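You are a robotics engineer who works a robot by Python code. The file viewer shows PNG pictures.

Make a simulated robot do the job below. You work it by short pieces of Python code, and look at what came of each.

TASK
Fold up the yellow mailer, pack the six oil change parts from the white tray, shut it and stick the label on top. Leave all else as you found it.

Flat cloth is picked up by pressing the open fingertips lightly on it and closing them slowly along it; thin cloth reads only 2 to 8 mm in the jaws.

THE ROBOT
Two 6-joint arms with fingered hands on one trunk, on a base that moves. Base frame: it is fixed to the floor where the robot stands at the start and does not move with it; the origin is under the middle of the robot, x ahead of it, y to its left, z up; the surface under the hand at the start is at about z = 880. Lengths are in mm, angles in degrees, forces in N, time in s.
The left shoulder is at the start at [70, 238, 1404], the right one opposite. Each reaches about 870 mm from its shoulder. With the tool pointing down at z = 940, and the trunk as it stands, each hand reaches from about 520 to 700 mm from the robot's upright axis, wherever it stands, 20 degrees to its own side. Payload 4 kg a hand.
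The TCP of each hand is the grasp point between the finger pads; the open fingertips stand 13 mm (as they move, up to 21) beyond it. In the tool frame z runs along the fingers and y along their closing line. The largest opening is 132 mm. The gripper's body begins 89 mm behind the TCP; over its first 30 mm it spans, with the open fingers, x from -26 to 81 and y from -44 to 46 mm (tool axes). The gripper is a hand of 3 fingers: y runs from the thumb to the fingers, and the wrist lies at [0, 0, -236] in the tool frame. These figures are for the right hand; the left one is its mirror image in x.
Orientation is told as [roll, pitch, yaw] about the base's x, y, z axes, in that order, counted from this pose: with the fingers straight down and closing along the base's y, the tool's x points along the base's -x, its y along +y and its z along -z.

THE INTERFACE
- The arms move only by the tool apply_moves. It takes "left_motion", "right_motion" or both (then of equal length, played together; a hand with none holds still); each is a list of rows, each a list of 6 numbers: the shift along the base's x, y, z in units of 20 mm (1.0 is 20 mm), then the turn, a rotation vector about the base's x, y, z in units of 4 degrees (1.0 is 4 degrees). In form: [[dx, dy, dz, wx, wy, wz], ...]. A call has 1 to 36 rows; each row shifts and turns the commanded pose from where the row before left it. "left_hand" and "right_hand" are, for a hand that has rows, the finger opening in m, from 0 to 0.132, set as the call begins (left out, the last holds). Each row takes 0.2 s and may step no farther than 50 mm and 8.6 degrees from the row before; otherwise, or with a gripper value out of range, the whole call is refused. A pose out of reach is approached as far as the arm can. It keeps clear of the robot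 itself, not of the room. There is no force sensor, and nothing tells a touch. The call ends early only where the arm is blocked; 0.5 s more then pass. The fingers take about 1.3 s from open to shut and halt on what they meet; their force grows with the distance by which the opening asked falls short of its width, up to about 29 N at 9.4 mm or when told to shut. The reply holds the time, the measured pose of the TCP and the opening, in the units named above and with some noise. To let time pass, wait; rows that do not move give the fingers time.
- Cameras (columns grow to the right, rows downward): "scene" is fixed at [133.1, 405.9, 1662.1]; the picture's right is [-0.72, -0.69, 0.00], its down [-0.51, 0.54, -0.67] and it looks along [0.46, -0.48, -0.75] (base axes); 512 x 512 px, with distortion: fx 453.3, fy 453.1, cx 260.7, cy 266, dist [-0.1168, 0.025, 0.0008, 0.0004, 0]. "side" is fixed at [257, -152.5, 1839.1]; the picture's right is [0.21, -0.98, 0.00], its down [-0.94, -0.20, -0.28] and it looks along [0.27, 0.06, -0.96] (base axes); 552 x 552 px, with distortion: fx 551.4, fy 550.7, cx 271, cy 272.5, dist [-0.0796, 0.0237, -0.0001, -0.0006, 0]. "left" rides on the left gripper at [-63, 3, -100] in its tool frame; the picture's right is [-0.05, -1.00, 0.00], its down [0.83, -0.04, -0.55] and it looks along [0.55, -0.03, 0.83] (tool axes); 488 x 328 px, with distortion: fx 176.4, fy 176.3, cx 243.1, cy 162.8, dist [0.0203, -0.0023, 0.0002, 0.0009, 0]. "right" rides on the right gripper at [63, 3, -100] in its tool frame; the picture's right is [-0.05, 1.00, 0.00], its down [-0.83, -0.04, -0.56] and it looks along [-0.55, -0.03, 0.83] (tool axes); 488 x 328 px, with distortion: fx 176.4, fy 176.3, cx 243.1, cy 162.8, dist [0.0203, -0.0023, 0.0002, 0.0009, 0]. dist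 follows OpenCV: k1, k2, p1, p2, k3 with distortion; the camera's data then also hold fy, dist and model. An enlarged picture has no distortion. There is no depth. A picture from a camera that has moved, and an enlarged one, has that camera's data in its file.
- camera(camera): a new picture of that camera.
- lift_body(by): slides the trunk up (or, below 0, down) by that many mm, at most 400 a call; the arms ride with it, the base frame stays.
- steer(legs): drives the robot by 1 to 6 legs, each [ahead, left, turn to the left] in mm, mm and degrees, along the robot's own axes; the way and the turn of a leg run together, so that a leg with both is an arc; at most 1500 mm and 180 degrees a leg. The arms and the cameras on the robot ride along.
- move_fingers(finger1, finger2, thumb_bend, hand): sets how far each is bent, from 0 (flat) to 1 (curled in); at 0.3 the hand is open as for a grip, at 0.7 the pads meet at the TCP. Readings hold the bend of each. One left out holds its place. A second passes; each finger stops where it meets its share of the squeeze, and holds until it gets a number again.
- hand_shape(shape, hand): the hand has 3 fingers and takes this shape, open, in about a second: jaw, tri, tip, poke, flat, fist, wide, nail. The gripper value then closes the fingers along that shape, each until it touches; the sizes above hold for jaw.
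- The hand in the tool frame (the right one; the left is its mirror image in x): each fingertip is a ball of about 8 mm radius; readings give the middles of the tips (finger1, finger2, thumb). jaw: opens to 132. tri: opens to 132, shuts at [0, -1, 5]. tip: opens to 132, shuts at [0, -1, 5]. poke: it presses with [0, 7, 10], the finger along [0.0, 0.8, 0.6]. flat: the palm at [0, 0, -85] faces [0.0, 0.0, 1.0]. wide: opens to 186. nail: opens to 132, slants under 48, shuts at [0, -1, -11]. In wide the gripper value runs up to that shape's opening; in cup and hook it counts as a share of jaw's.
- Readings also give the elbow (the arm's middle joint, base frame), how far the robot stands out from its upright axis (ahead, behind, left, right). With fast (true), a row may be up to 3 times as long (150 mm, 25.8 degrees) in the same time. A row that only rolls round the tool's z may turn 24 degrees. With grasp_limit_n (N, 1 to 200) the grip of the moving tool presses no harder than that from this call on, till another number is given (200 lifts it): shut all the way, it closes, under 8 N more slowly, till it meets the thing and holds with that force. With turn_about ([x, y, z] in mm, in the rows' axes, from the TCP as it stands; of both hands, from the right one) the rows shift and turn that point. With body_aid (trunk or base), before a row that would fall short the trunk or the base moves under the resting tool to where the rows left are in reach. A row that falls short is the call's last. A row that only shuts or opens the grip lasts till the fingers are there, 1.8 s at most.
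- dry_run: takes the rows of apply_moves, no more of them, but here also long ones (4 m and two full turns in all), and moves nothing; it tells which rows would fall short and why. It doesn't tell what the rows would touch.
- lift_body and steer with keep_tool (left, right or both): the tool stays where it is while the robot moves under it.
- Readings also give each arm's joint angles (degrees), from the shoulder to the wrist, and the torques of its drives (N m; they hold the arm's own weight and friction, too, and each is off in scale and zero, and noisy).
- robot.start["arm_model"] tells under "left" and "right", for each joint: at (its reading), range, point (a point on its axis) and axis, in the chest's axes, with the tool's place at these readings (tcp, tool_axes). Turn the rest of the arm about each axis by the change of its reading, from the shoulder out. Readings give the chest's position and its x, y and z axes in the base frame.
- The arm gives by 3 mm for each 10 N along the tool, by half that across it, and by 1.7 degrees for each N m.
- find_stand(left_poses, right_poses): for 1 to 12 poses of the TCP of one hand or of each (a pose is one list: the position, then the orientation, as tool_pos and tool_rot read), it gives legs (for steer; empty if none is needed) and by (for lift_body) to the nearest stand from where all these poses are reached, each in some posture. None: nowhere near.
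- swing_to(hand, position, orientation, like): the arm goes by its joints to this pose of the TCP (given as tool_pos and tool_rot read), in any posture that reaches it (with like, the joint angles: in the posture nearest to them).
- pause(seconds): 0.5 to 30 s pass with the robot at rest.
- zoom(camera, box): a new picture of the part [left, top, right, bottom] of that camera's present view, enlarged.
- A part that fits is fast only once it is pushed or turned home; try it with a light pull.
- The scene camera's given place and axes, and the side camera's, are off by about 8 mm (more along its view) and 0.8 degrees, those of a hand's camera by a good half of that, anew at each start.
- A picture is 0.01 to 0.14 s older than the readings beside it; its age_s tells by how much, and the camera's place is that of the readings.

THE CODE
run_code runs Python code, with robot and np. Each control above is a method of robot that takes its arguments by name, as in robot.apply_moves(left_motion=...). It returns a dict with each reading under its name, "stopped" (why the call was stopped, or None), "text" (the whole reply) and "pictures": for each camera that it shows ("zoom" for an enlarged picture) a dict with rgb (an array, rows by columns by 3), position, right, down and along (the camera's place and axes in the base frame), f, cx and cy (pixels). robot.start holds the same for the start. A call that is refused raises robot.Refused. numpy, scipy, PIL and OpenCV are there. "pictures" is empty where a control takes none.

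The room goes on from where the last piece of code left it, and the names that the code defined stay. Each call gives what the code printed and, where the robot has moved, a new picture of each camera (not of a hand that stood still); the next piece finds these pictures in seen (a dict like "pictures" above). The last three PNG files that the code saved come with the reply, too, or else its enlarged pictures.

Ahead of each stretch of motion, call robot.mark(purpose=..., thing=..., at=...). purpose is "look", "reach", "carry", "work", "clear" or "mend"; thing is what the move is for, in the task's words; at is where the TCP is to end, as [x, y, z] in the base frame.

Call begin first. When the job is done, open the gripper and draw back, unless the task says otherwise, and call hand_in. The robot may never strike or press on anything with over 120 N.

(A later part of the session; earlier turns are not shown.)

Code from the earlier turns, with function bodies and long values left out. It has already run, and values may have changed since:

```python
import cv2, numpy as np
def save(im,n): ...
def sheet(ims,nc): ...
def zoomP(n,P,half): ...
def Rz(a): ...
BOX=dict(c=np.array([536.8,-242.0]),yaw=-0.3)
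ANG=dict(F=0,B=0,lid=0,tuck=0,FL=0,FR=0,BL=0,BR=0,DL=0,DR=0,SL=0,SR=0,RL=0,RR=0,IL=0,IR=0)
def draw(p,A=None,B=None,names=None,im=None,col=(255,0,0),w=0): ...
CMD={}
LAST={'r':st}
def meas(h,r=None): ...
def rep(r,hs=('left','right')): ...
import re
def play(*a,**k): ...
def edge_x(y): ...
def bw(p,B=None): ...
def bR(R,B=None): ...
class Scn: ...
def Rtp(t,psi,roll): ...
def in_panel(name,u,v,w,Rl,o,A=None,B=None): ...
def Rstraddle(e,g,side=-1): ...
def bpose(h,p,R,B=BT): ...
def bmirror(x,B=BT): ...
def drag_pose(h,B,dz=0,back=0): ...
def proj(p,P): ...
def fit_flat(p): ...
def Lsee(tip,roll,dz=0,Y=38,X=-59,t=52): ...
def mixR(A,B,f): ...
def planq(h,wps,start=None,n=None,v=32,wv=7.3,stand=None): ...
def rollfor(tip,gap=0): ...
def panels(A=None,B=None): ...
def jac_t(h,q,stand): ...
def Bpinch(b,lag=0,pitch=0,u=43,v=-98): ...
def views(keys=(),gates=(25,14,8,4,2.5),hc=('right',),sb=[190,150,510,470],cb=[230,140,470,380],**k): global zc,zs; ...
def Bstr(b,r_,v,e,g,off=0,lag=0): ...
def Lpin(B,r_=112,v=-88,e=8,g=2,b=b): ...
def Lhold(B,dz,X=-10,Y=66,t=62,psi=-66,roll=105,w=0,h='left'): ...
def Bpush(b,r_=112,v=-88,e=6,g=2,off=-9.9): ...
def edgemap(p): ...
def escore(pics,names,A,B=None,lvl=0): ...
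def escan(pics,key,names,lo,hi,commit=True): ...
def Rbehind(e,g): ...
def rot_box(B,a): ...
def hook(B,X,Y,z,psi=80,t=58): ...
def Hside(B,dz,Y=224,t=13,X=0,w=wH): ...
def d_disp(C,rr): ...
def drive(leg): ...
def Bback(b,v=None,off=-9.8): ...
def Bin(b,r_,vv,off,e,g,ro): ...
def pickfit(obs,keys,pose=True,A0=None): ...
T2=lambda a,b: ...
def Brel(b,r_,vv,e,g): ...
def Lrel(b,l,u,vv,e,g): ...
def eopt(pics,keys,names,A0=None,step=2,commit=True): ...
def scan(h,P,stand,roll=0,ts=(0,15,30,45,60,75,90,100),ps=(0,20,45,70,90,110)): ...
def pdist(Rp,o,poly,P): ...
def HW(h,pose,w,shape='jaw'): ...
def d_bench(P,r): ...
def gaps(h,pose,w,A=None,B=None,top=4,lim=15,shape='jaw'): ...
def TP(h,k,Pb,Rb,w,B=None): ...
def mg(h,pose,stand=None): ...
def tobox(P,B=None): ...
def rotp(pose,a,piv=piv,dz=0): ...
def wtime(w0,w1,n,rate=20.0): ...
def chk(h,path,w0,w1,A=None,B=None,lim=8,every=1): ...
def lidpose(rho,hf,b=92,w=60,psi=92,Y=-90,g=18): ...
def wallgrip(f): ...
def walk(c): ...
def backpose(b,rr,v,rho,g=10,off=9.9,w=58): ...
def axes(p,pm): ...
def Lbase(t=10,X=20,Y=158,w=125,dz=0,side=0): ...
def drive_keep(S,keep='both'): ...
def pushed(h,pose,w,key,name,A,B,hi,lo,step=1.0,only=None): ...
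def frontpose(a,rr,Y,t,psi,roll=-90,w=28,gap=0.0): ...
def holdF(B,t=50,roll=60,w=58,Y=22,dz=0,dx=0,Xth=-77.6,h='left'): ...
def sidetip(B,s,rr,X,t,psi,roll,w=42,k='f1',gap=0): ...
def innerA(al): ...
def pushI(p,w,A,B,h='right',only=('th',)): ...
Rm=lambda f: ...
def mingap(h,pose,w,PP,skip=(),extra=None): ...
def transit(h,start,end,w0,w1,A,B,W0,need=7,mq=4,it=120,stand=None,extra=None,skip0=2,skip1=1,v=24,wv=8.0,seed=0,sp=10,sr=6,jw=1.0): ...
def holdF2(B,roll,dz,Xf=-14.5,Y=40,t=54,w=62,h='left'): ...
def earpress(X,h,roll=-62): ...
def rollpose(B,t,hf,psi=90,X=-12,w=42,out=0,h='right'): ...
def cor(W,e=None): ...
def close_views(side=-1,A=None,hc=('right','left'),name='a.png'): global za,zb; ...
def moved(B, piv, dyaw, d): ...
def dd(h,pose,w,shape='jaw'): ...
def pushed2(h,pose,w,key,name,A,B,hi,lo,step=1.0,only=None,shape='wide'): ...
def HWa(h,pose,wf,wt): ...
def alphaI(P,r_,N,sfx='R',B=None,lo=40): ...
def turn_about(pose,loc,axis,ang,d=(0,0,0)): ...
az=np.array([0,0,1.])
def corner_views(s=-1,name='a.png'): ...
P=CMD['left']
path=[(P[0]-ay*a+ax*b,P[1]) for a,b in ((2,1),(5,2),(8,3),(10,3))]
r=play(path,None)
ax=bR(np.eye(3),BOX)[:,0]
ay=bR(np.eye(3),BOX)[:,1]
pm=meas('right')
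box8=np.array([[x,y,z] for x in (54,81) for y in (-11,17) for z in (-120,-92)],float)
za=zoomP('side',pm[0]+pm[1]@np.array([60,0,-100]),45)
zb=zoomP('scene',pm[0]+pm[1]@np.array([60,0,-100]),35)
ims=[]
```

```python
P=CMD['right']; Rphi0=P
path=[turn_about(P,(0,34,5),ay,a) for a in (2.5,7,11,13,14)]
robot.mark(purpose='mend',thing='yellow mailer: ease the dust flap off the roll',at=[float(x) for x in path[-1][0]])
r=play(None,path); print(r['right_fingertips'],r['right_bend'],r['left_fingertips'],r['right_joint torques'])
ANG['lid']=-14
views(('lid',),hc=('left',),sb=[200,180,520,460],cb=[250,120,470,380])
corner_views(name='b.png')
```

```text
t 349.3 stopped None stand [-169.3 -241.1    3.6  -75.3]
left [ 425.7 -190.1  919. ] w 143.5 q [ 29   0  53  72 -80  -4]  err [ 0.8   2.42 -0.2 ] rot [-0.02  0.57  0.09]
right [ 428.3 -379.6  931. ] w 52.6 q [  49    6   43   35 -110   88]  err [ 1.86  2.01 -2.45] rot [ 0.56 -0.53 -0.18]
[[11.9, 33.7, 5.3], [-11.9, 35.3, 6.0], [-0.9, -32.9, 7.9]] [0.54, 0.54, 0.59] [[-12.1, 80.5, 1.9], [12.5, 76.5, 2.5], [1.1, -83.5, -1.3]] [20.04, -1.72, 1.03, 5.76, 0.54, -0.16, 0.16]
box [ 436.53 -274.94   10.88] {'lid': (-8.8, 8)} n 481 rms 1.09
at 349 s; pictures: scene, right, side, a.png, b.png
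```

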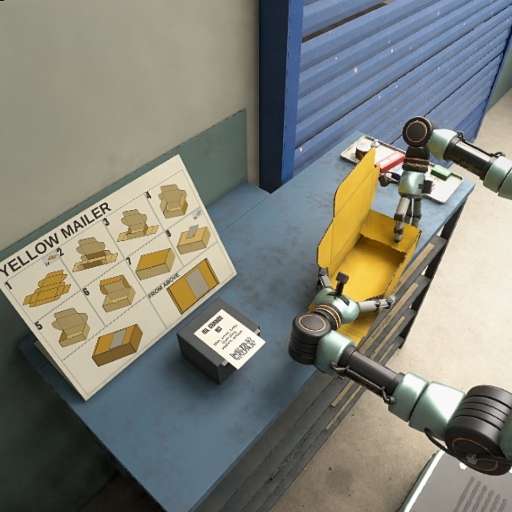

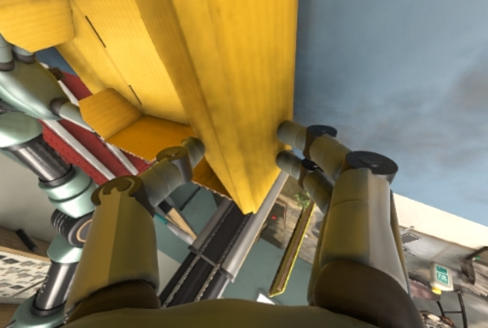

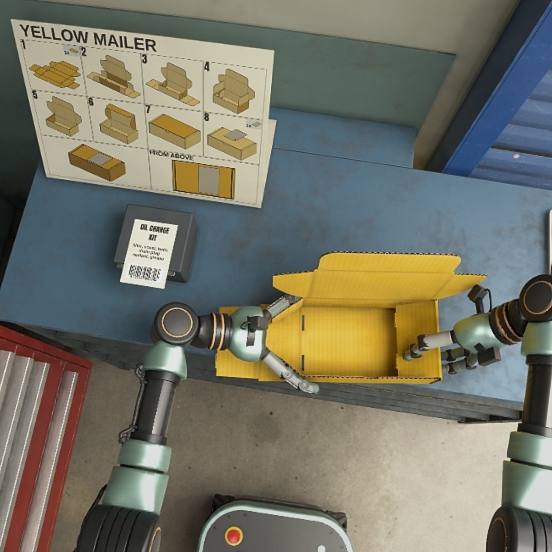

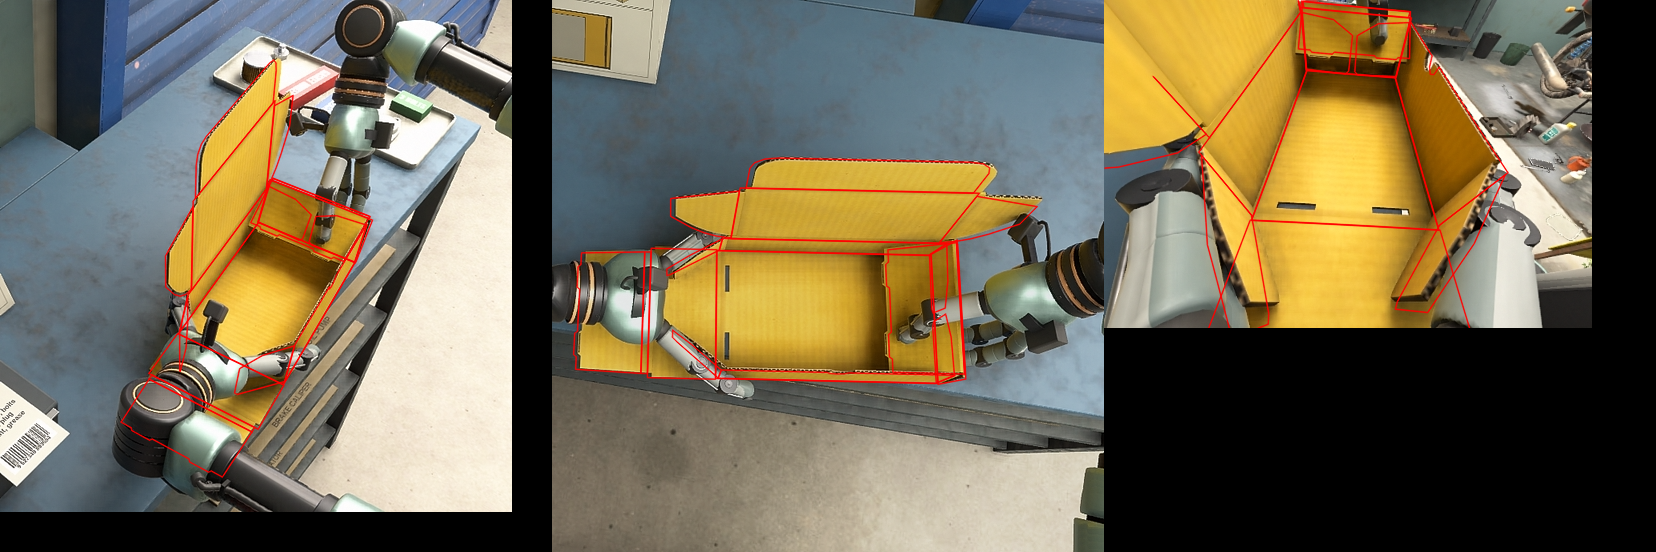

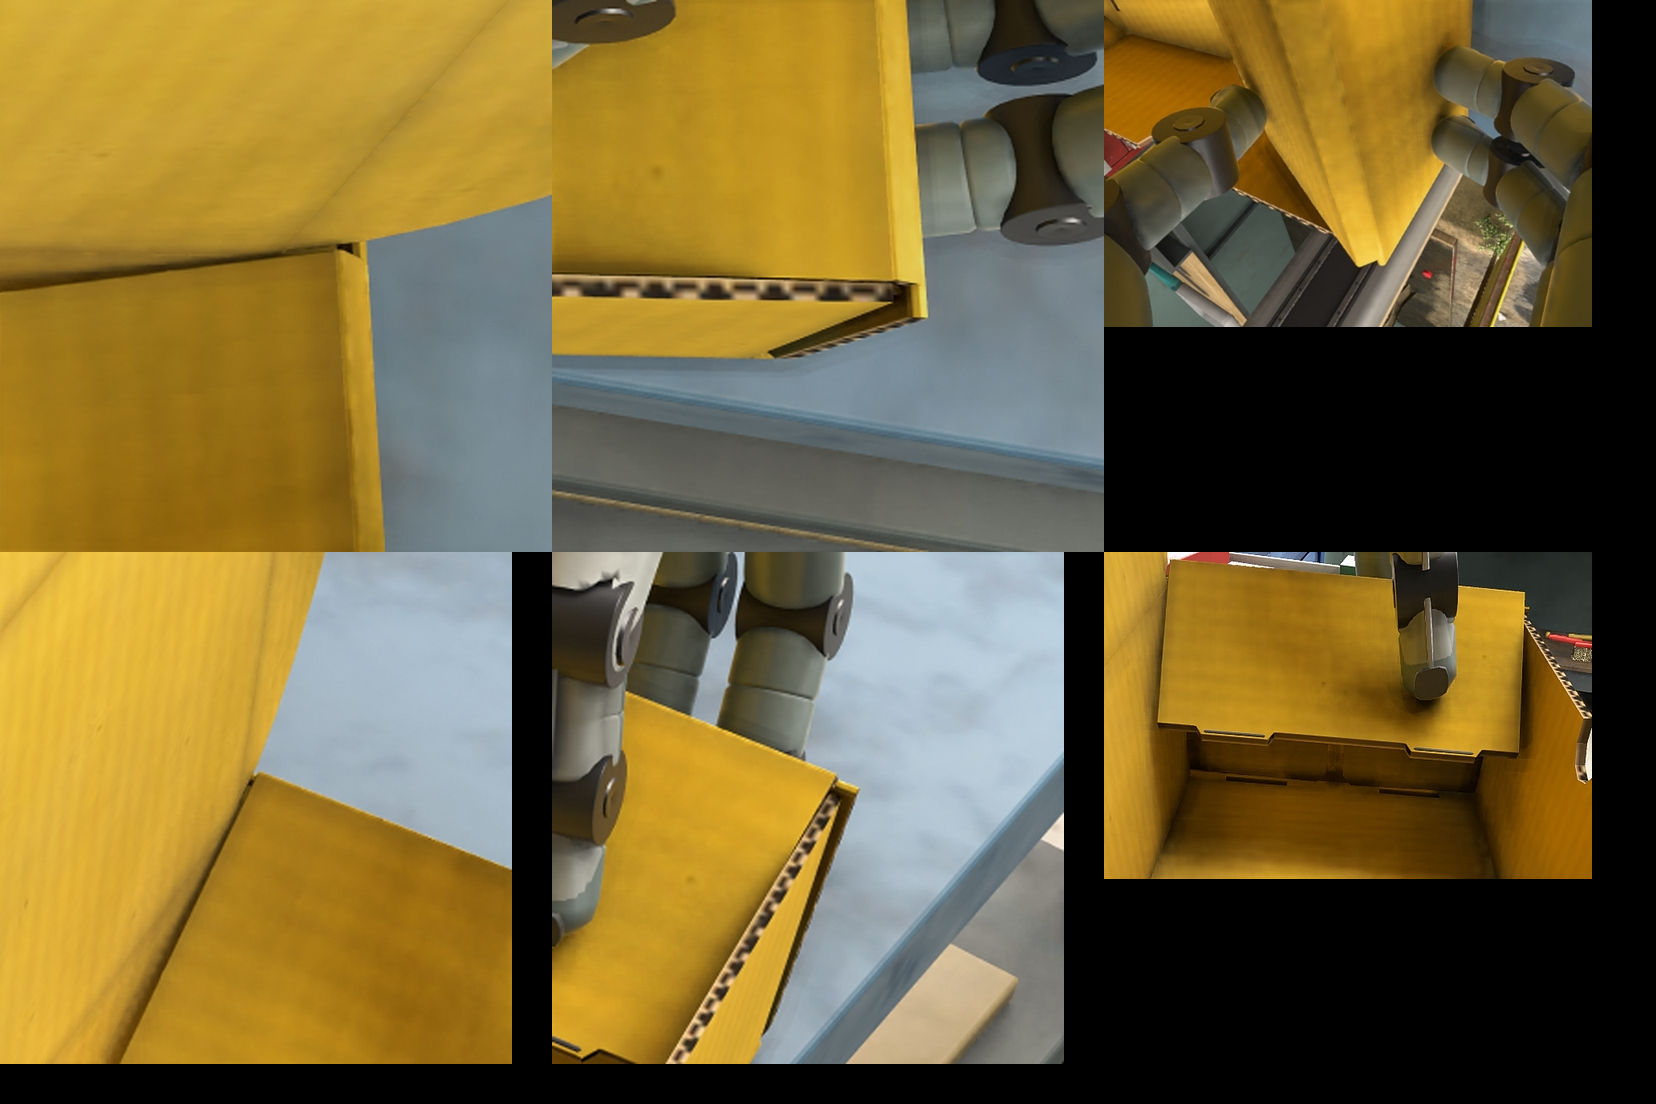

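```python
BOX.update(c=np.array([437.9,-280.44]),yaw=10.7); ANG.update(SR=90,RR=40,IR=85,lid=-9)
ax=bR(np.eye(3),BOX)[:,0]; ay=bR(np.eye(3),BOX)[:,1]
P=Rphi0; path=[]
for ph,dt,dy,dz in ((13,0,3,0),(10,1,6,-0.5),(6,5,6,-1.5),(2.5,10,6,-2.5),(0,14,6,-3.5),(0,15,6,-4)):
    q=turn_about(P,(0,34,5),ax,-dt); q=turn_about(q,(0,34,5),ay,ph,ay*dy+az*dz); path.append(q)
    e=meas('right')[0]-CMD['right'][0]-ay*dy
    th=tobox(q[0]+e+q[1]@np.array([0,-33,7.9])); v=th[1:]-[-108.5,75.5]; d=np.hypot(*v)
    print(mg('right',q)[0],np.round(th),'r',round(np.sqrt(d*d-100)),'alpha',round(90-np.degrees(np.arctan2(v[1],v[0]))+np.degrees(np.arcsin(10/d))))
```

```text
5 [-26. -63.  61.] r 46 alpha 120
5 [-28. -63.  60.] r 47 alpha 120
5 [-31. -61.  55.] r 51 alpha 124
5 [-33. -59.  49.] r 56 alpha 128
5 [-34. -57.  44.] r 60 alpha 131
5 [-34. -57.  42.] r 61 alpha 132
at 349 s; pictures: none, as the robot has not moved
```

```python
path=[]
for ph,dt,dy,dz in ((13,0,3,0),(10,1,6,-0.5),(6,5,6,-1.5),(2,10,6,-2.5),(0,12,6,-3)):
    q=turn_about(P,(0,34,5),ax,-dt); q=turn_about(q,(0,34,5),ay,ph,ay*dy+az*dz); path.append(q)
robot.mark(purpose='work',thing='yellow mailer: roll the right inner wall down',at=[float(x) for x in path[-1][0]])
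r=play(None,path); print(r['right_fingertips'],r['right_bend'],r['left_fingertips'],r['right_joint torques'])
corner_views(name='b.png')
```

```text
t 350.6 stopped None stand [-169.3 -241.2    3.6  -75.1]
left [ 424.  -188.7  918.4] w 143.4 q [ 29   0  53  73 -80  -4]  err [-0.9   3.82 -0.8 ] rot [-0.12  0.54  0.09]
right [ 421.3 -371.1  925.9] w 54.5 q [  35    2   72   22 -110   89]  err [2.02 1.63 0.76] rot [-0.04 -0.25 -0.16]
[[12.2, 36.1, 4.9], [-11.7, 35.9, 5.0], [-0.9, -32.9, 7.9]] [0.53, 0.53, 0.59] [[-12.1, 80.5, 1.9], [11.8, 78.2, 3.1], [-0.1, -84.2, -2.5]] [16.99, -5.05, 0.83, 4.07, 0.89, 0.37, 0.08]
at 351 s; pictures: scene, right, side, b.png
```

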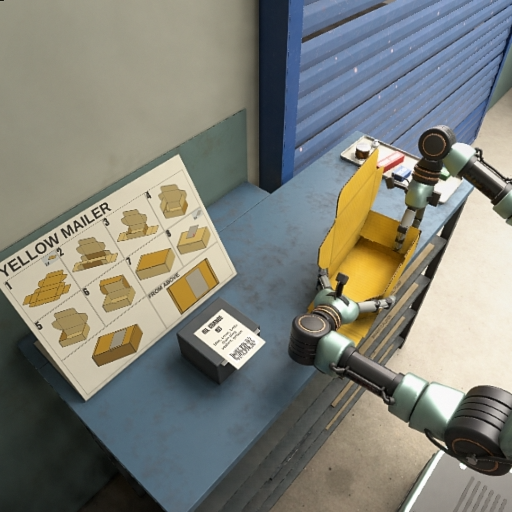

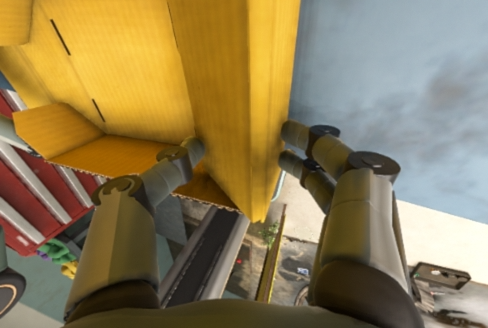

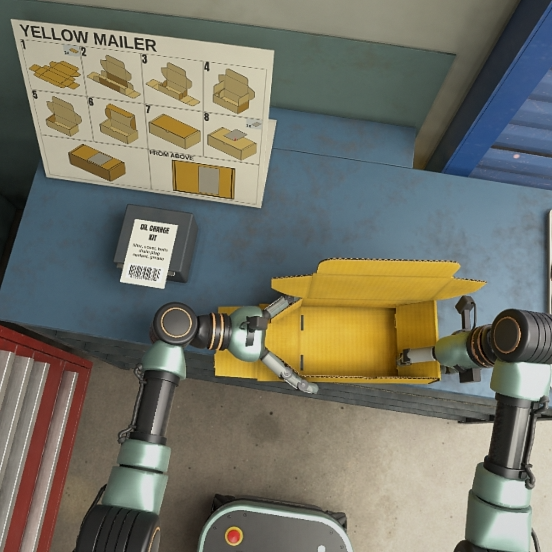

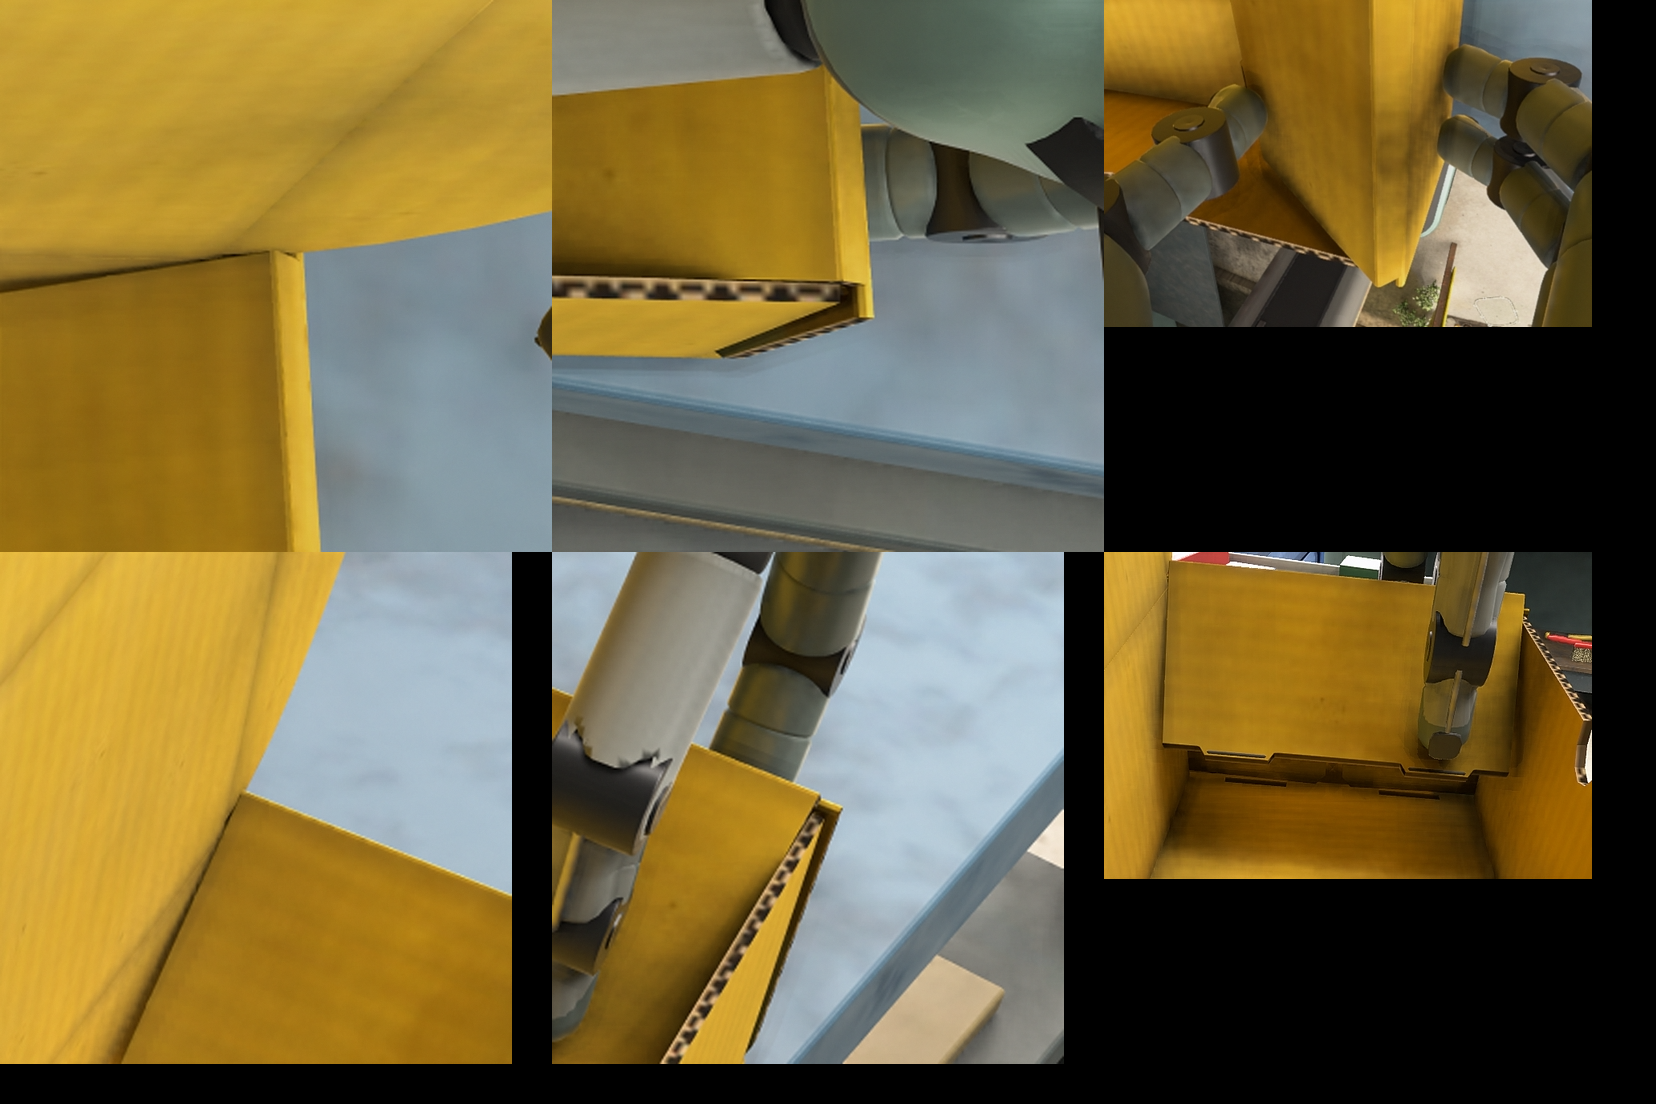

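```python
def notes(r): return [l for l in r['text'].split('\n') if not re.match(r'(time_s|left_|right_|trunk travel|robot x|stands out|chest )',l)]
r=robot.move_fingers(thumb_bend=0.85,hand='right'); rep(r); print(r['right_fingertips'],r['right_bend'],r['left_fingertips'],r['right_joint torques'],notes(r))
corner_views(name='b.png')
```

```text
t 351.5 stopped None stand [-169.3 -241.1    3.6  -75.1]
left [ 424.1 -188.8  918.3] w 143.4 q [ 29   0  53  73 -80  -4]  err [-0.8   3.72 -0.9 ] rot [-0.03  0.6  -0.  ]
right [ 421.4 -370.9  925.8] w 39.6 q [  35    2   72   22 -110   89]  err [2.12 1.83 0.66] rot [-0.04 -0.25 -0.06]
[[12.2, 36.1, 4.9], [-11.7, 35.9, 5.0], [-0.5, -16.2, 5.7]] [0.53, 0.53, 0.67] [[-12.1, 80.5, 1.9], [11.8, 78.2, 3.1], [-0.1, -84.2, -2.5]] [16.77, -4.05, 0.94, 4.69, 0.97, 0.34, 0.07] []
at 352 s; pictures: scene, right, side, b.png
```

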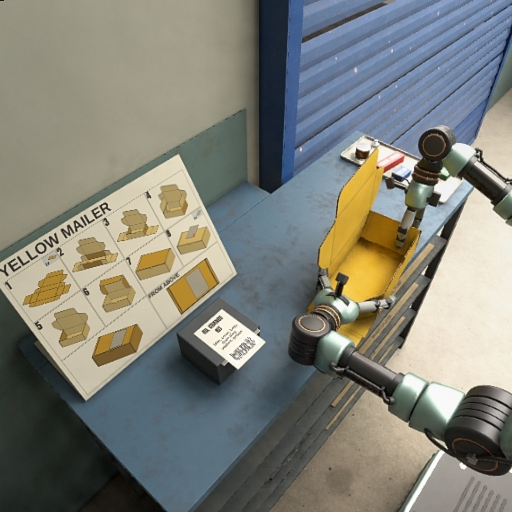

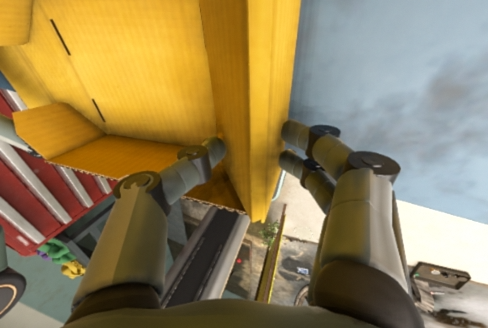

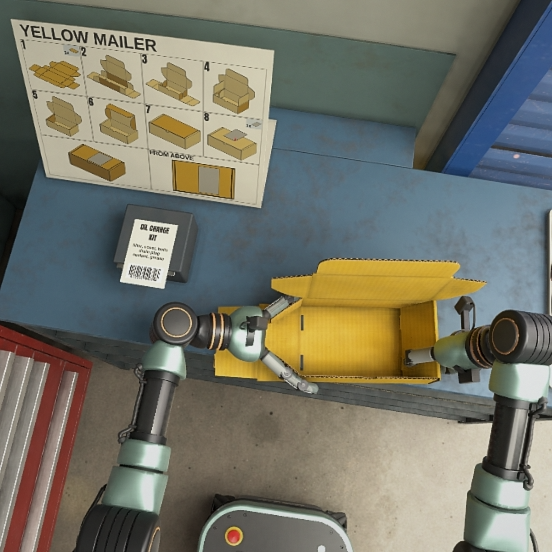

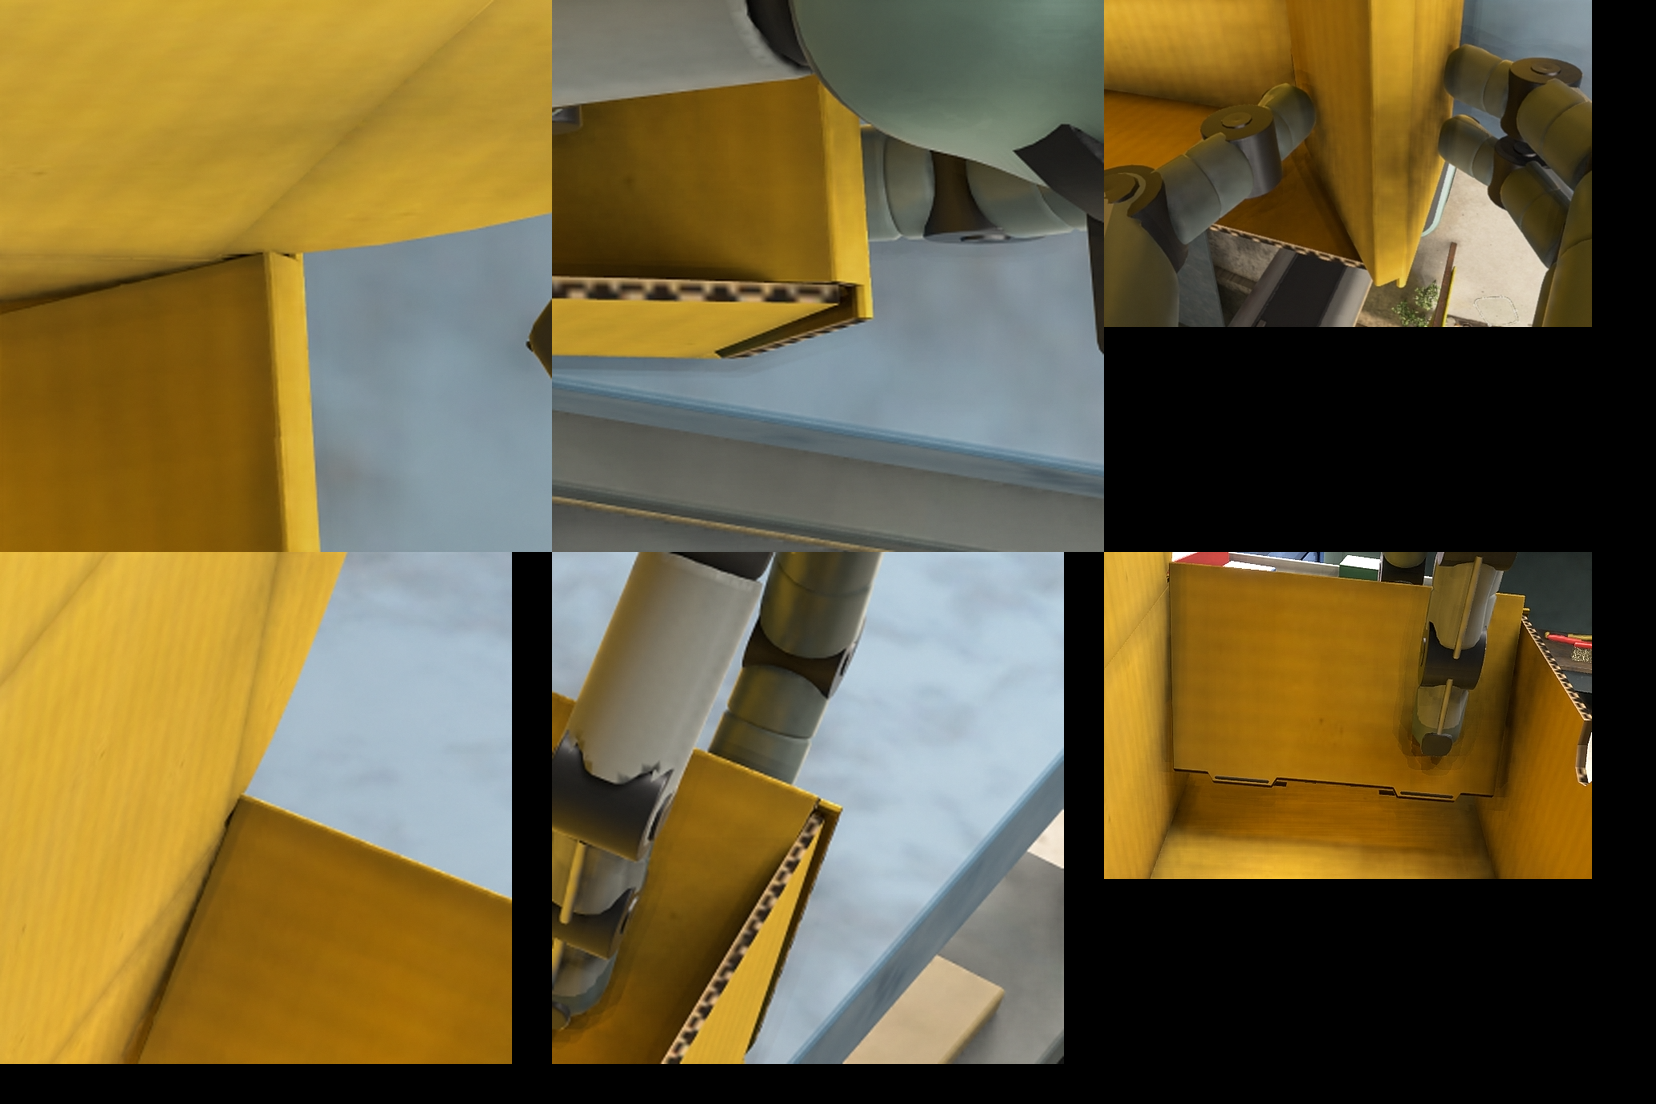

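```python
for k in range(3):
    prev=r['right_fingertips'][2][1]
    r=robot.move_fingers(thumb_bend=0.9,hand='right'); LAST['r']=r; print(r['time_s'],r['right_fingertips'],r['right_bend'],r['right_tool_pos'],r['right_joint torques'],notes(r))
    t_=r['right_fingertips']
    if t_[0][1]-t_[2][1]<30 or t_[2][1]-prev<3: break
corner_views(name='b.png')
```

```text
352.5 [[11.9, 37.2, 5.0], [-12.3, 37.0, 5.9], [0.2, 1.1, -0.1]] [0.53, 0.53, 0.75] [420.2, -369.6, 925.1] [16.77, -3.31, 0.7, 4.42, 0.87, 0.38, 0.05] []
353.5 [[11.9, 37.2, 5.0], [-12.3, 37.0, 5.9], [0.1, 7.6, -6.4]] [0.53, 0.53, 0.84] [421.4, -370.4, 925.2] [17.01, -3.08, 0.7, 5.41, 0.77, 0.13, 0.05] []
at 354 s; pictures: scene, right, side, b.png
```

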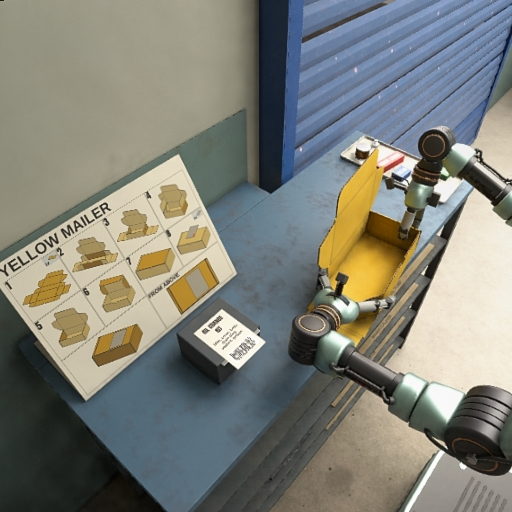

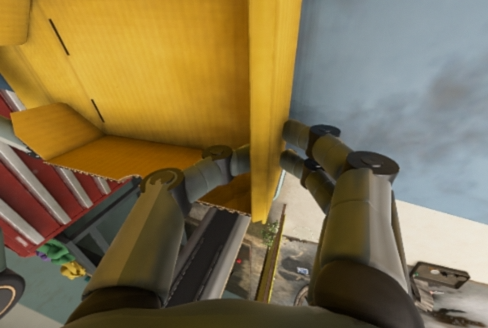

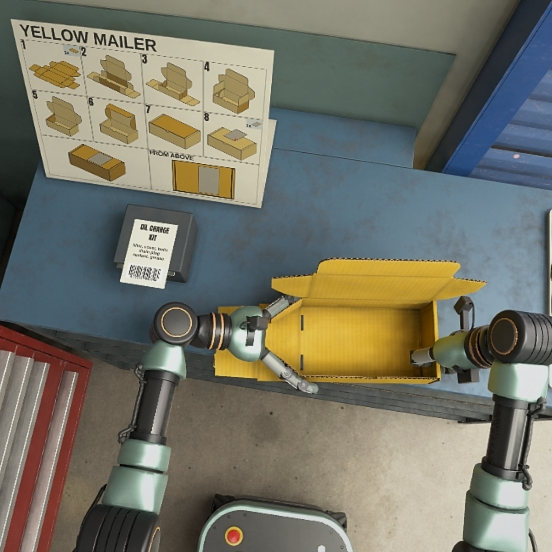

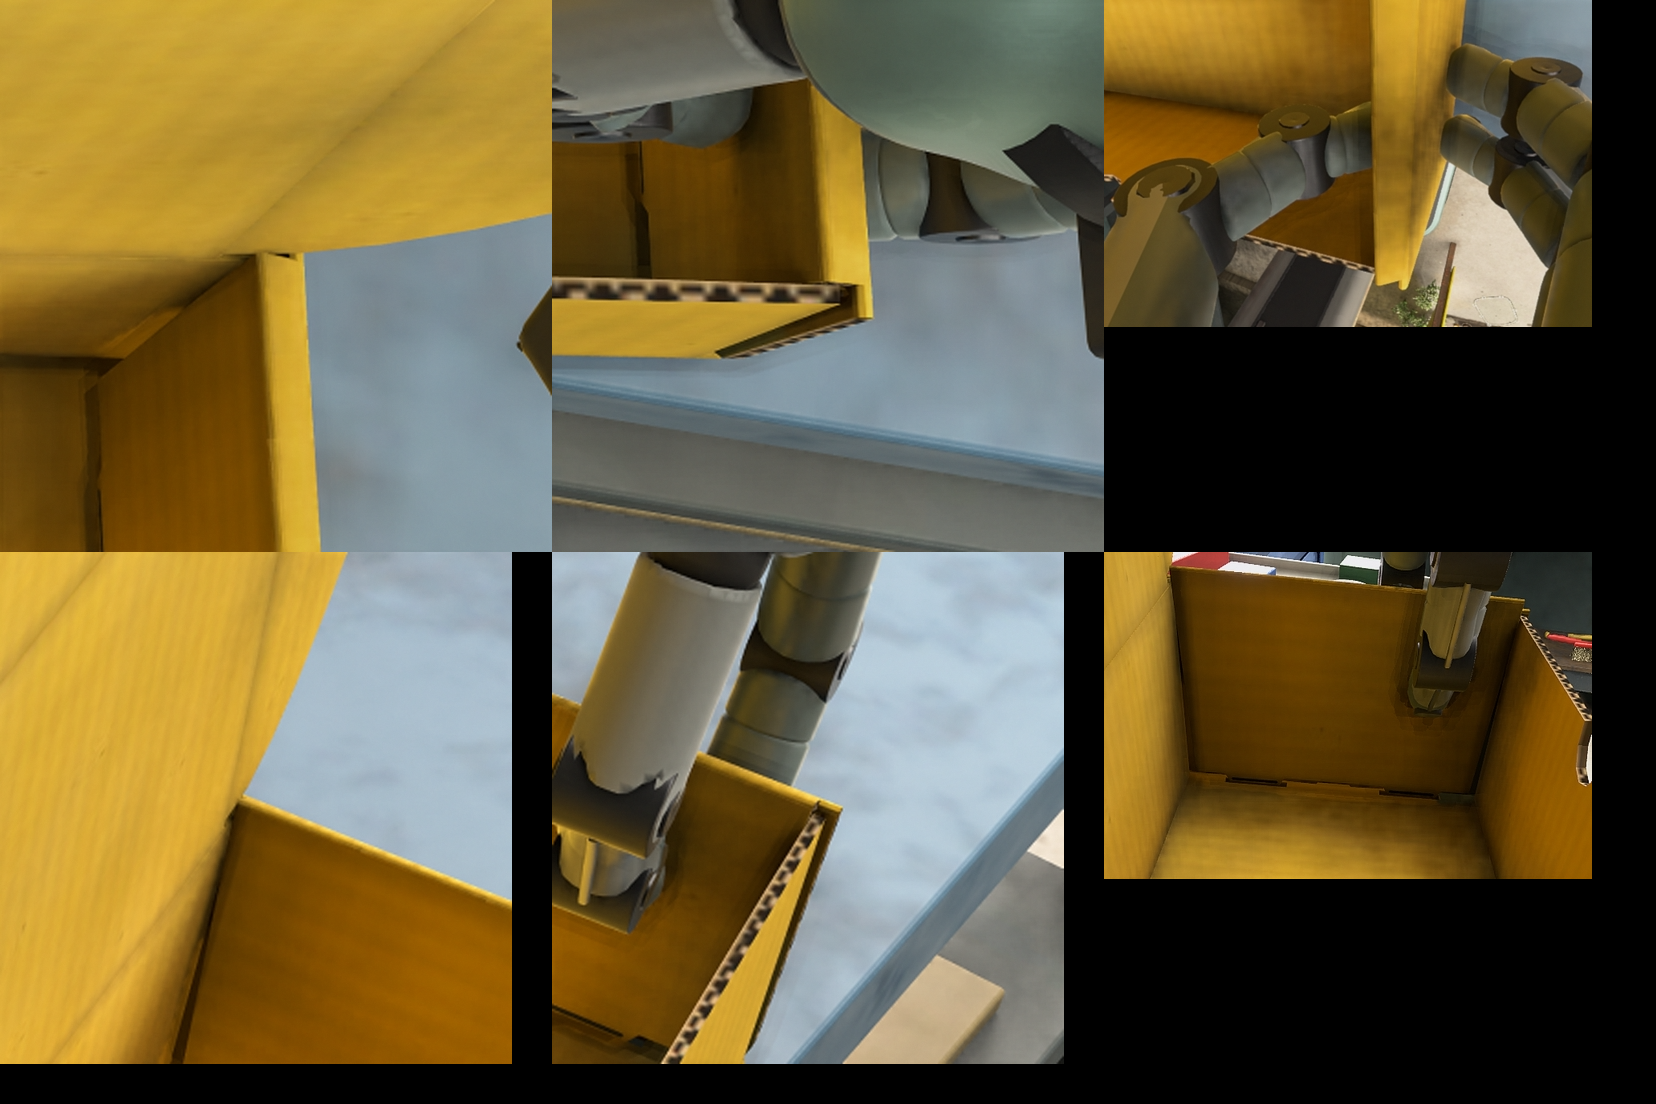

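```python
P=CMD['right']
path=[(P[0]-az*d,P[1]) for d in (3,6,9)]
robot.mark(purpose='work',thing='yellow mailer: press the right inner wall down into its slots',at=[float(x) for x in path[-1][0]])
r=play(None,path); print(r['right_fingertips'],r['right_bend'],r['right_joint torques'],notes(r))
corner_views(name='b.png')
```

```text
t 354.5 stopped None stand [-169.3 -241.2    3.6  -74.8]
left [ 423.6 -188.8  918.9] w 144.1 q [ 30   0  53  72 -80  -4]  err [-1.3   3.72 -0.3 ] rot [-0.02  0.57 -0.01]
right [ 421.4 -370.   921.4] w 17.7 q [  35    1   72   21 -109   88]  err [2.12 2.73 5.26] rot [-0.47 -0.64 -0.05]
[[11.9, 37.2, 5.0], [-12.3, 37.0, 5.9], [0.6, 8.8, -8.0]] [0.53, 0.53, 0.86] [11.87, -3.13, 0.98, 1.06, 0.44, 0.5, 0.04] ["right joints allow a turn about the tool's z of: [80.0, -260.0]"]
at 354 s; pictures: scene, right, side, b.png
```

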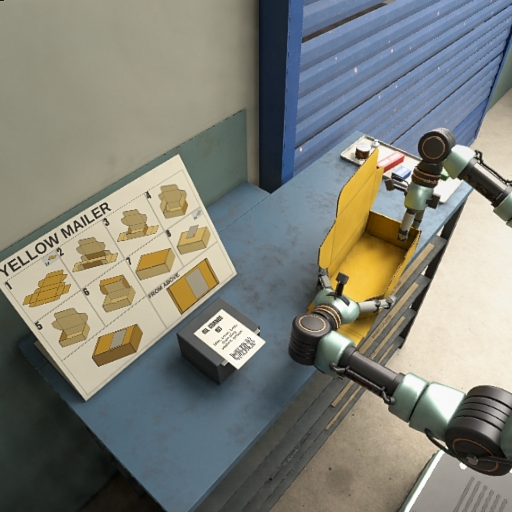

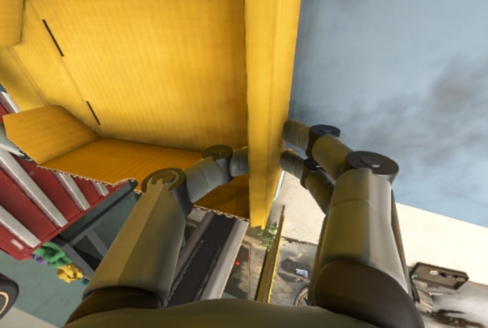

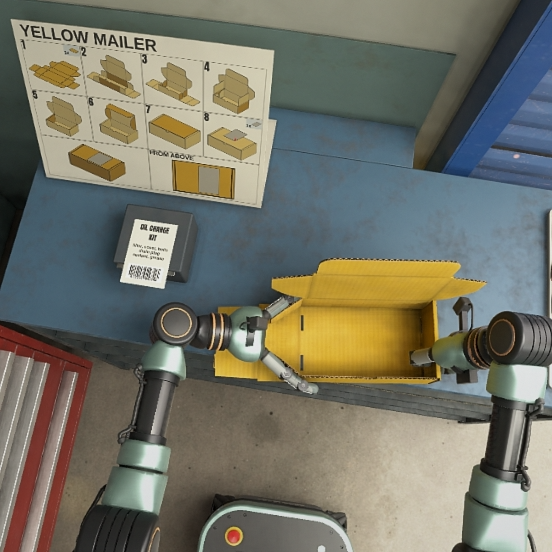

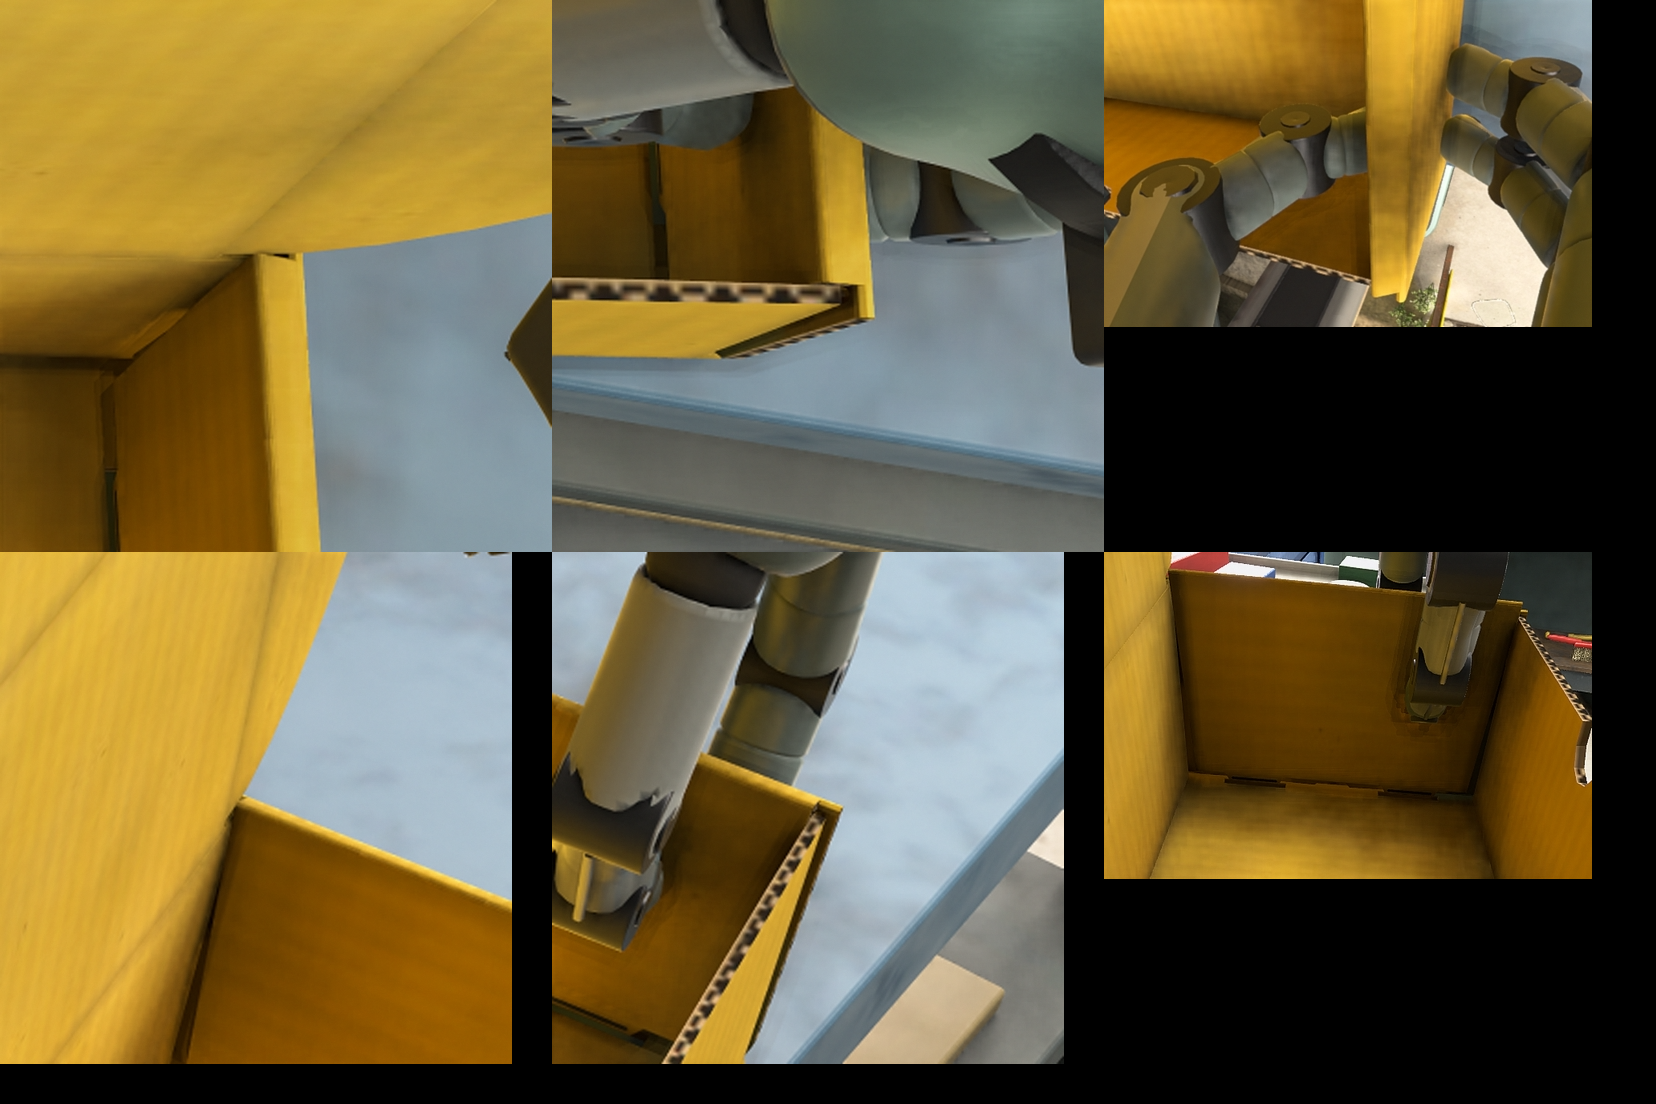

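```python
P=CMD['right']; Q=CMD['left']
pr=[(P[0]-az*d,P[1]) for d in (0,0,3,6,9)]
pl_=[(Q[0]+ay*d,Q[1]) for d in (3,6,7,7,7)]
robot.mark(purpose='work',thing='yellow mailer: press the right inner wall down into its slots',at=[float(x) for x in pr[-1][0]])
r=play(pl_,pr,lw=175); print(r['right_fingertips'],r['right_bend'],r['right_joint torques'],notes(r))
corner_views(name='b.png')
```

```text
t 356.6 stopped None stand [-169.3 -241.1    3.6  -74.9]
left [ 422.2 -185.1  920.5] w 171.5 q [ 29   0  53  73 -81  -4]  err [-1.4   0.54  1.3 ] rot [-0.13  0.6  -0.1 ]
right [ 422.  -369.5  910.1] w 17.6 q [  35    1   70   21 -107   88]  err [2.72 3.23 2.96] rot [-0.15 -0.68 -0.05]
[[12.2, 35.9, 5.0], [-11.8, 35.5, 6.1], [0.6, 8.8, -8.0]] [0.53, 0.53, 0.86] [12.54, -1.2, 0.78, 1.94, 0.18, 0.21, 0.1] ["left joints allow a turn about the tool's z of: [160.0, -170.0]", "right joints allow a turn about the tool's z of: [80.0, -260.0]"]
at 357 s; pictures: scene, right, left, side, b.png
```

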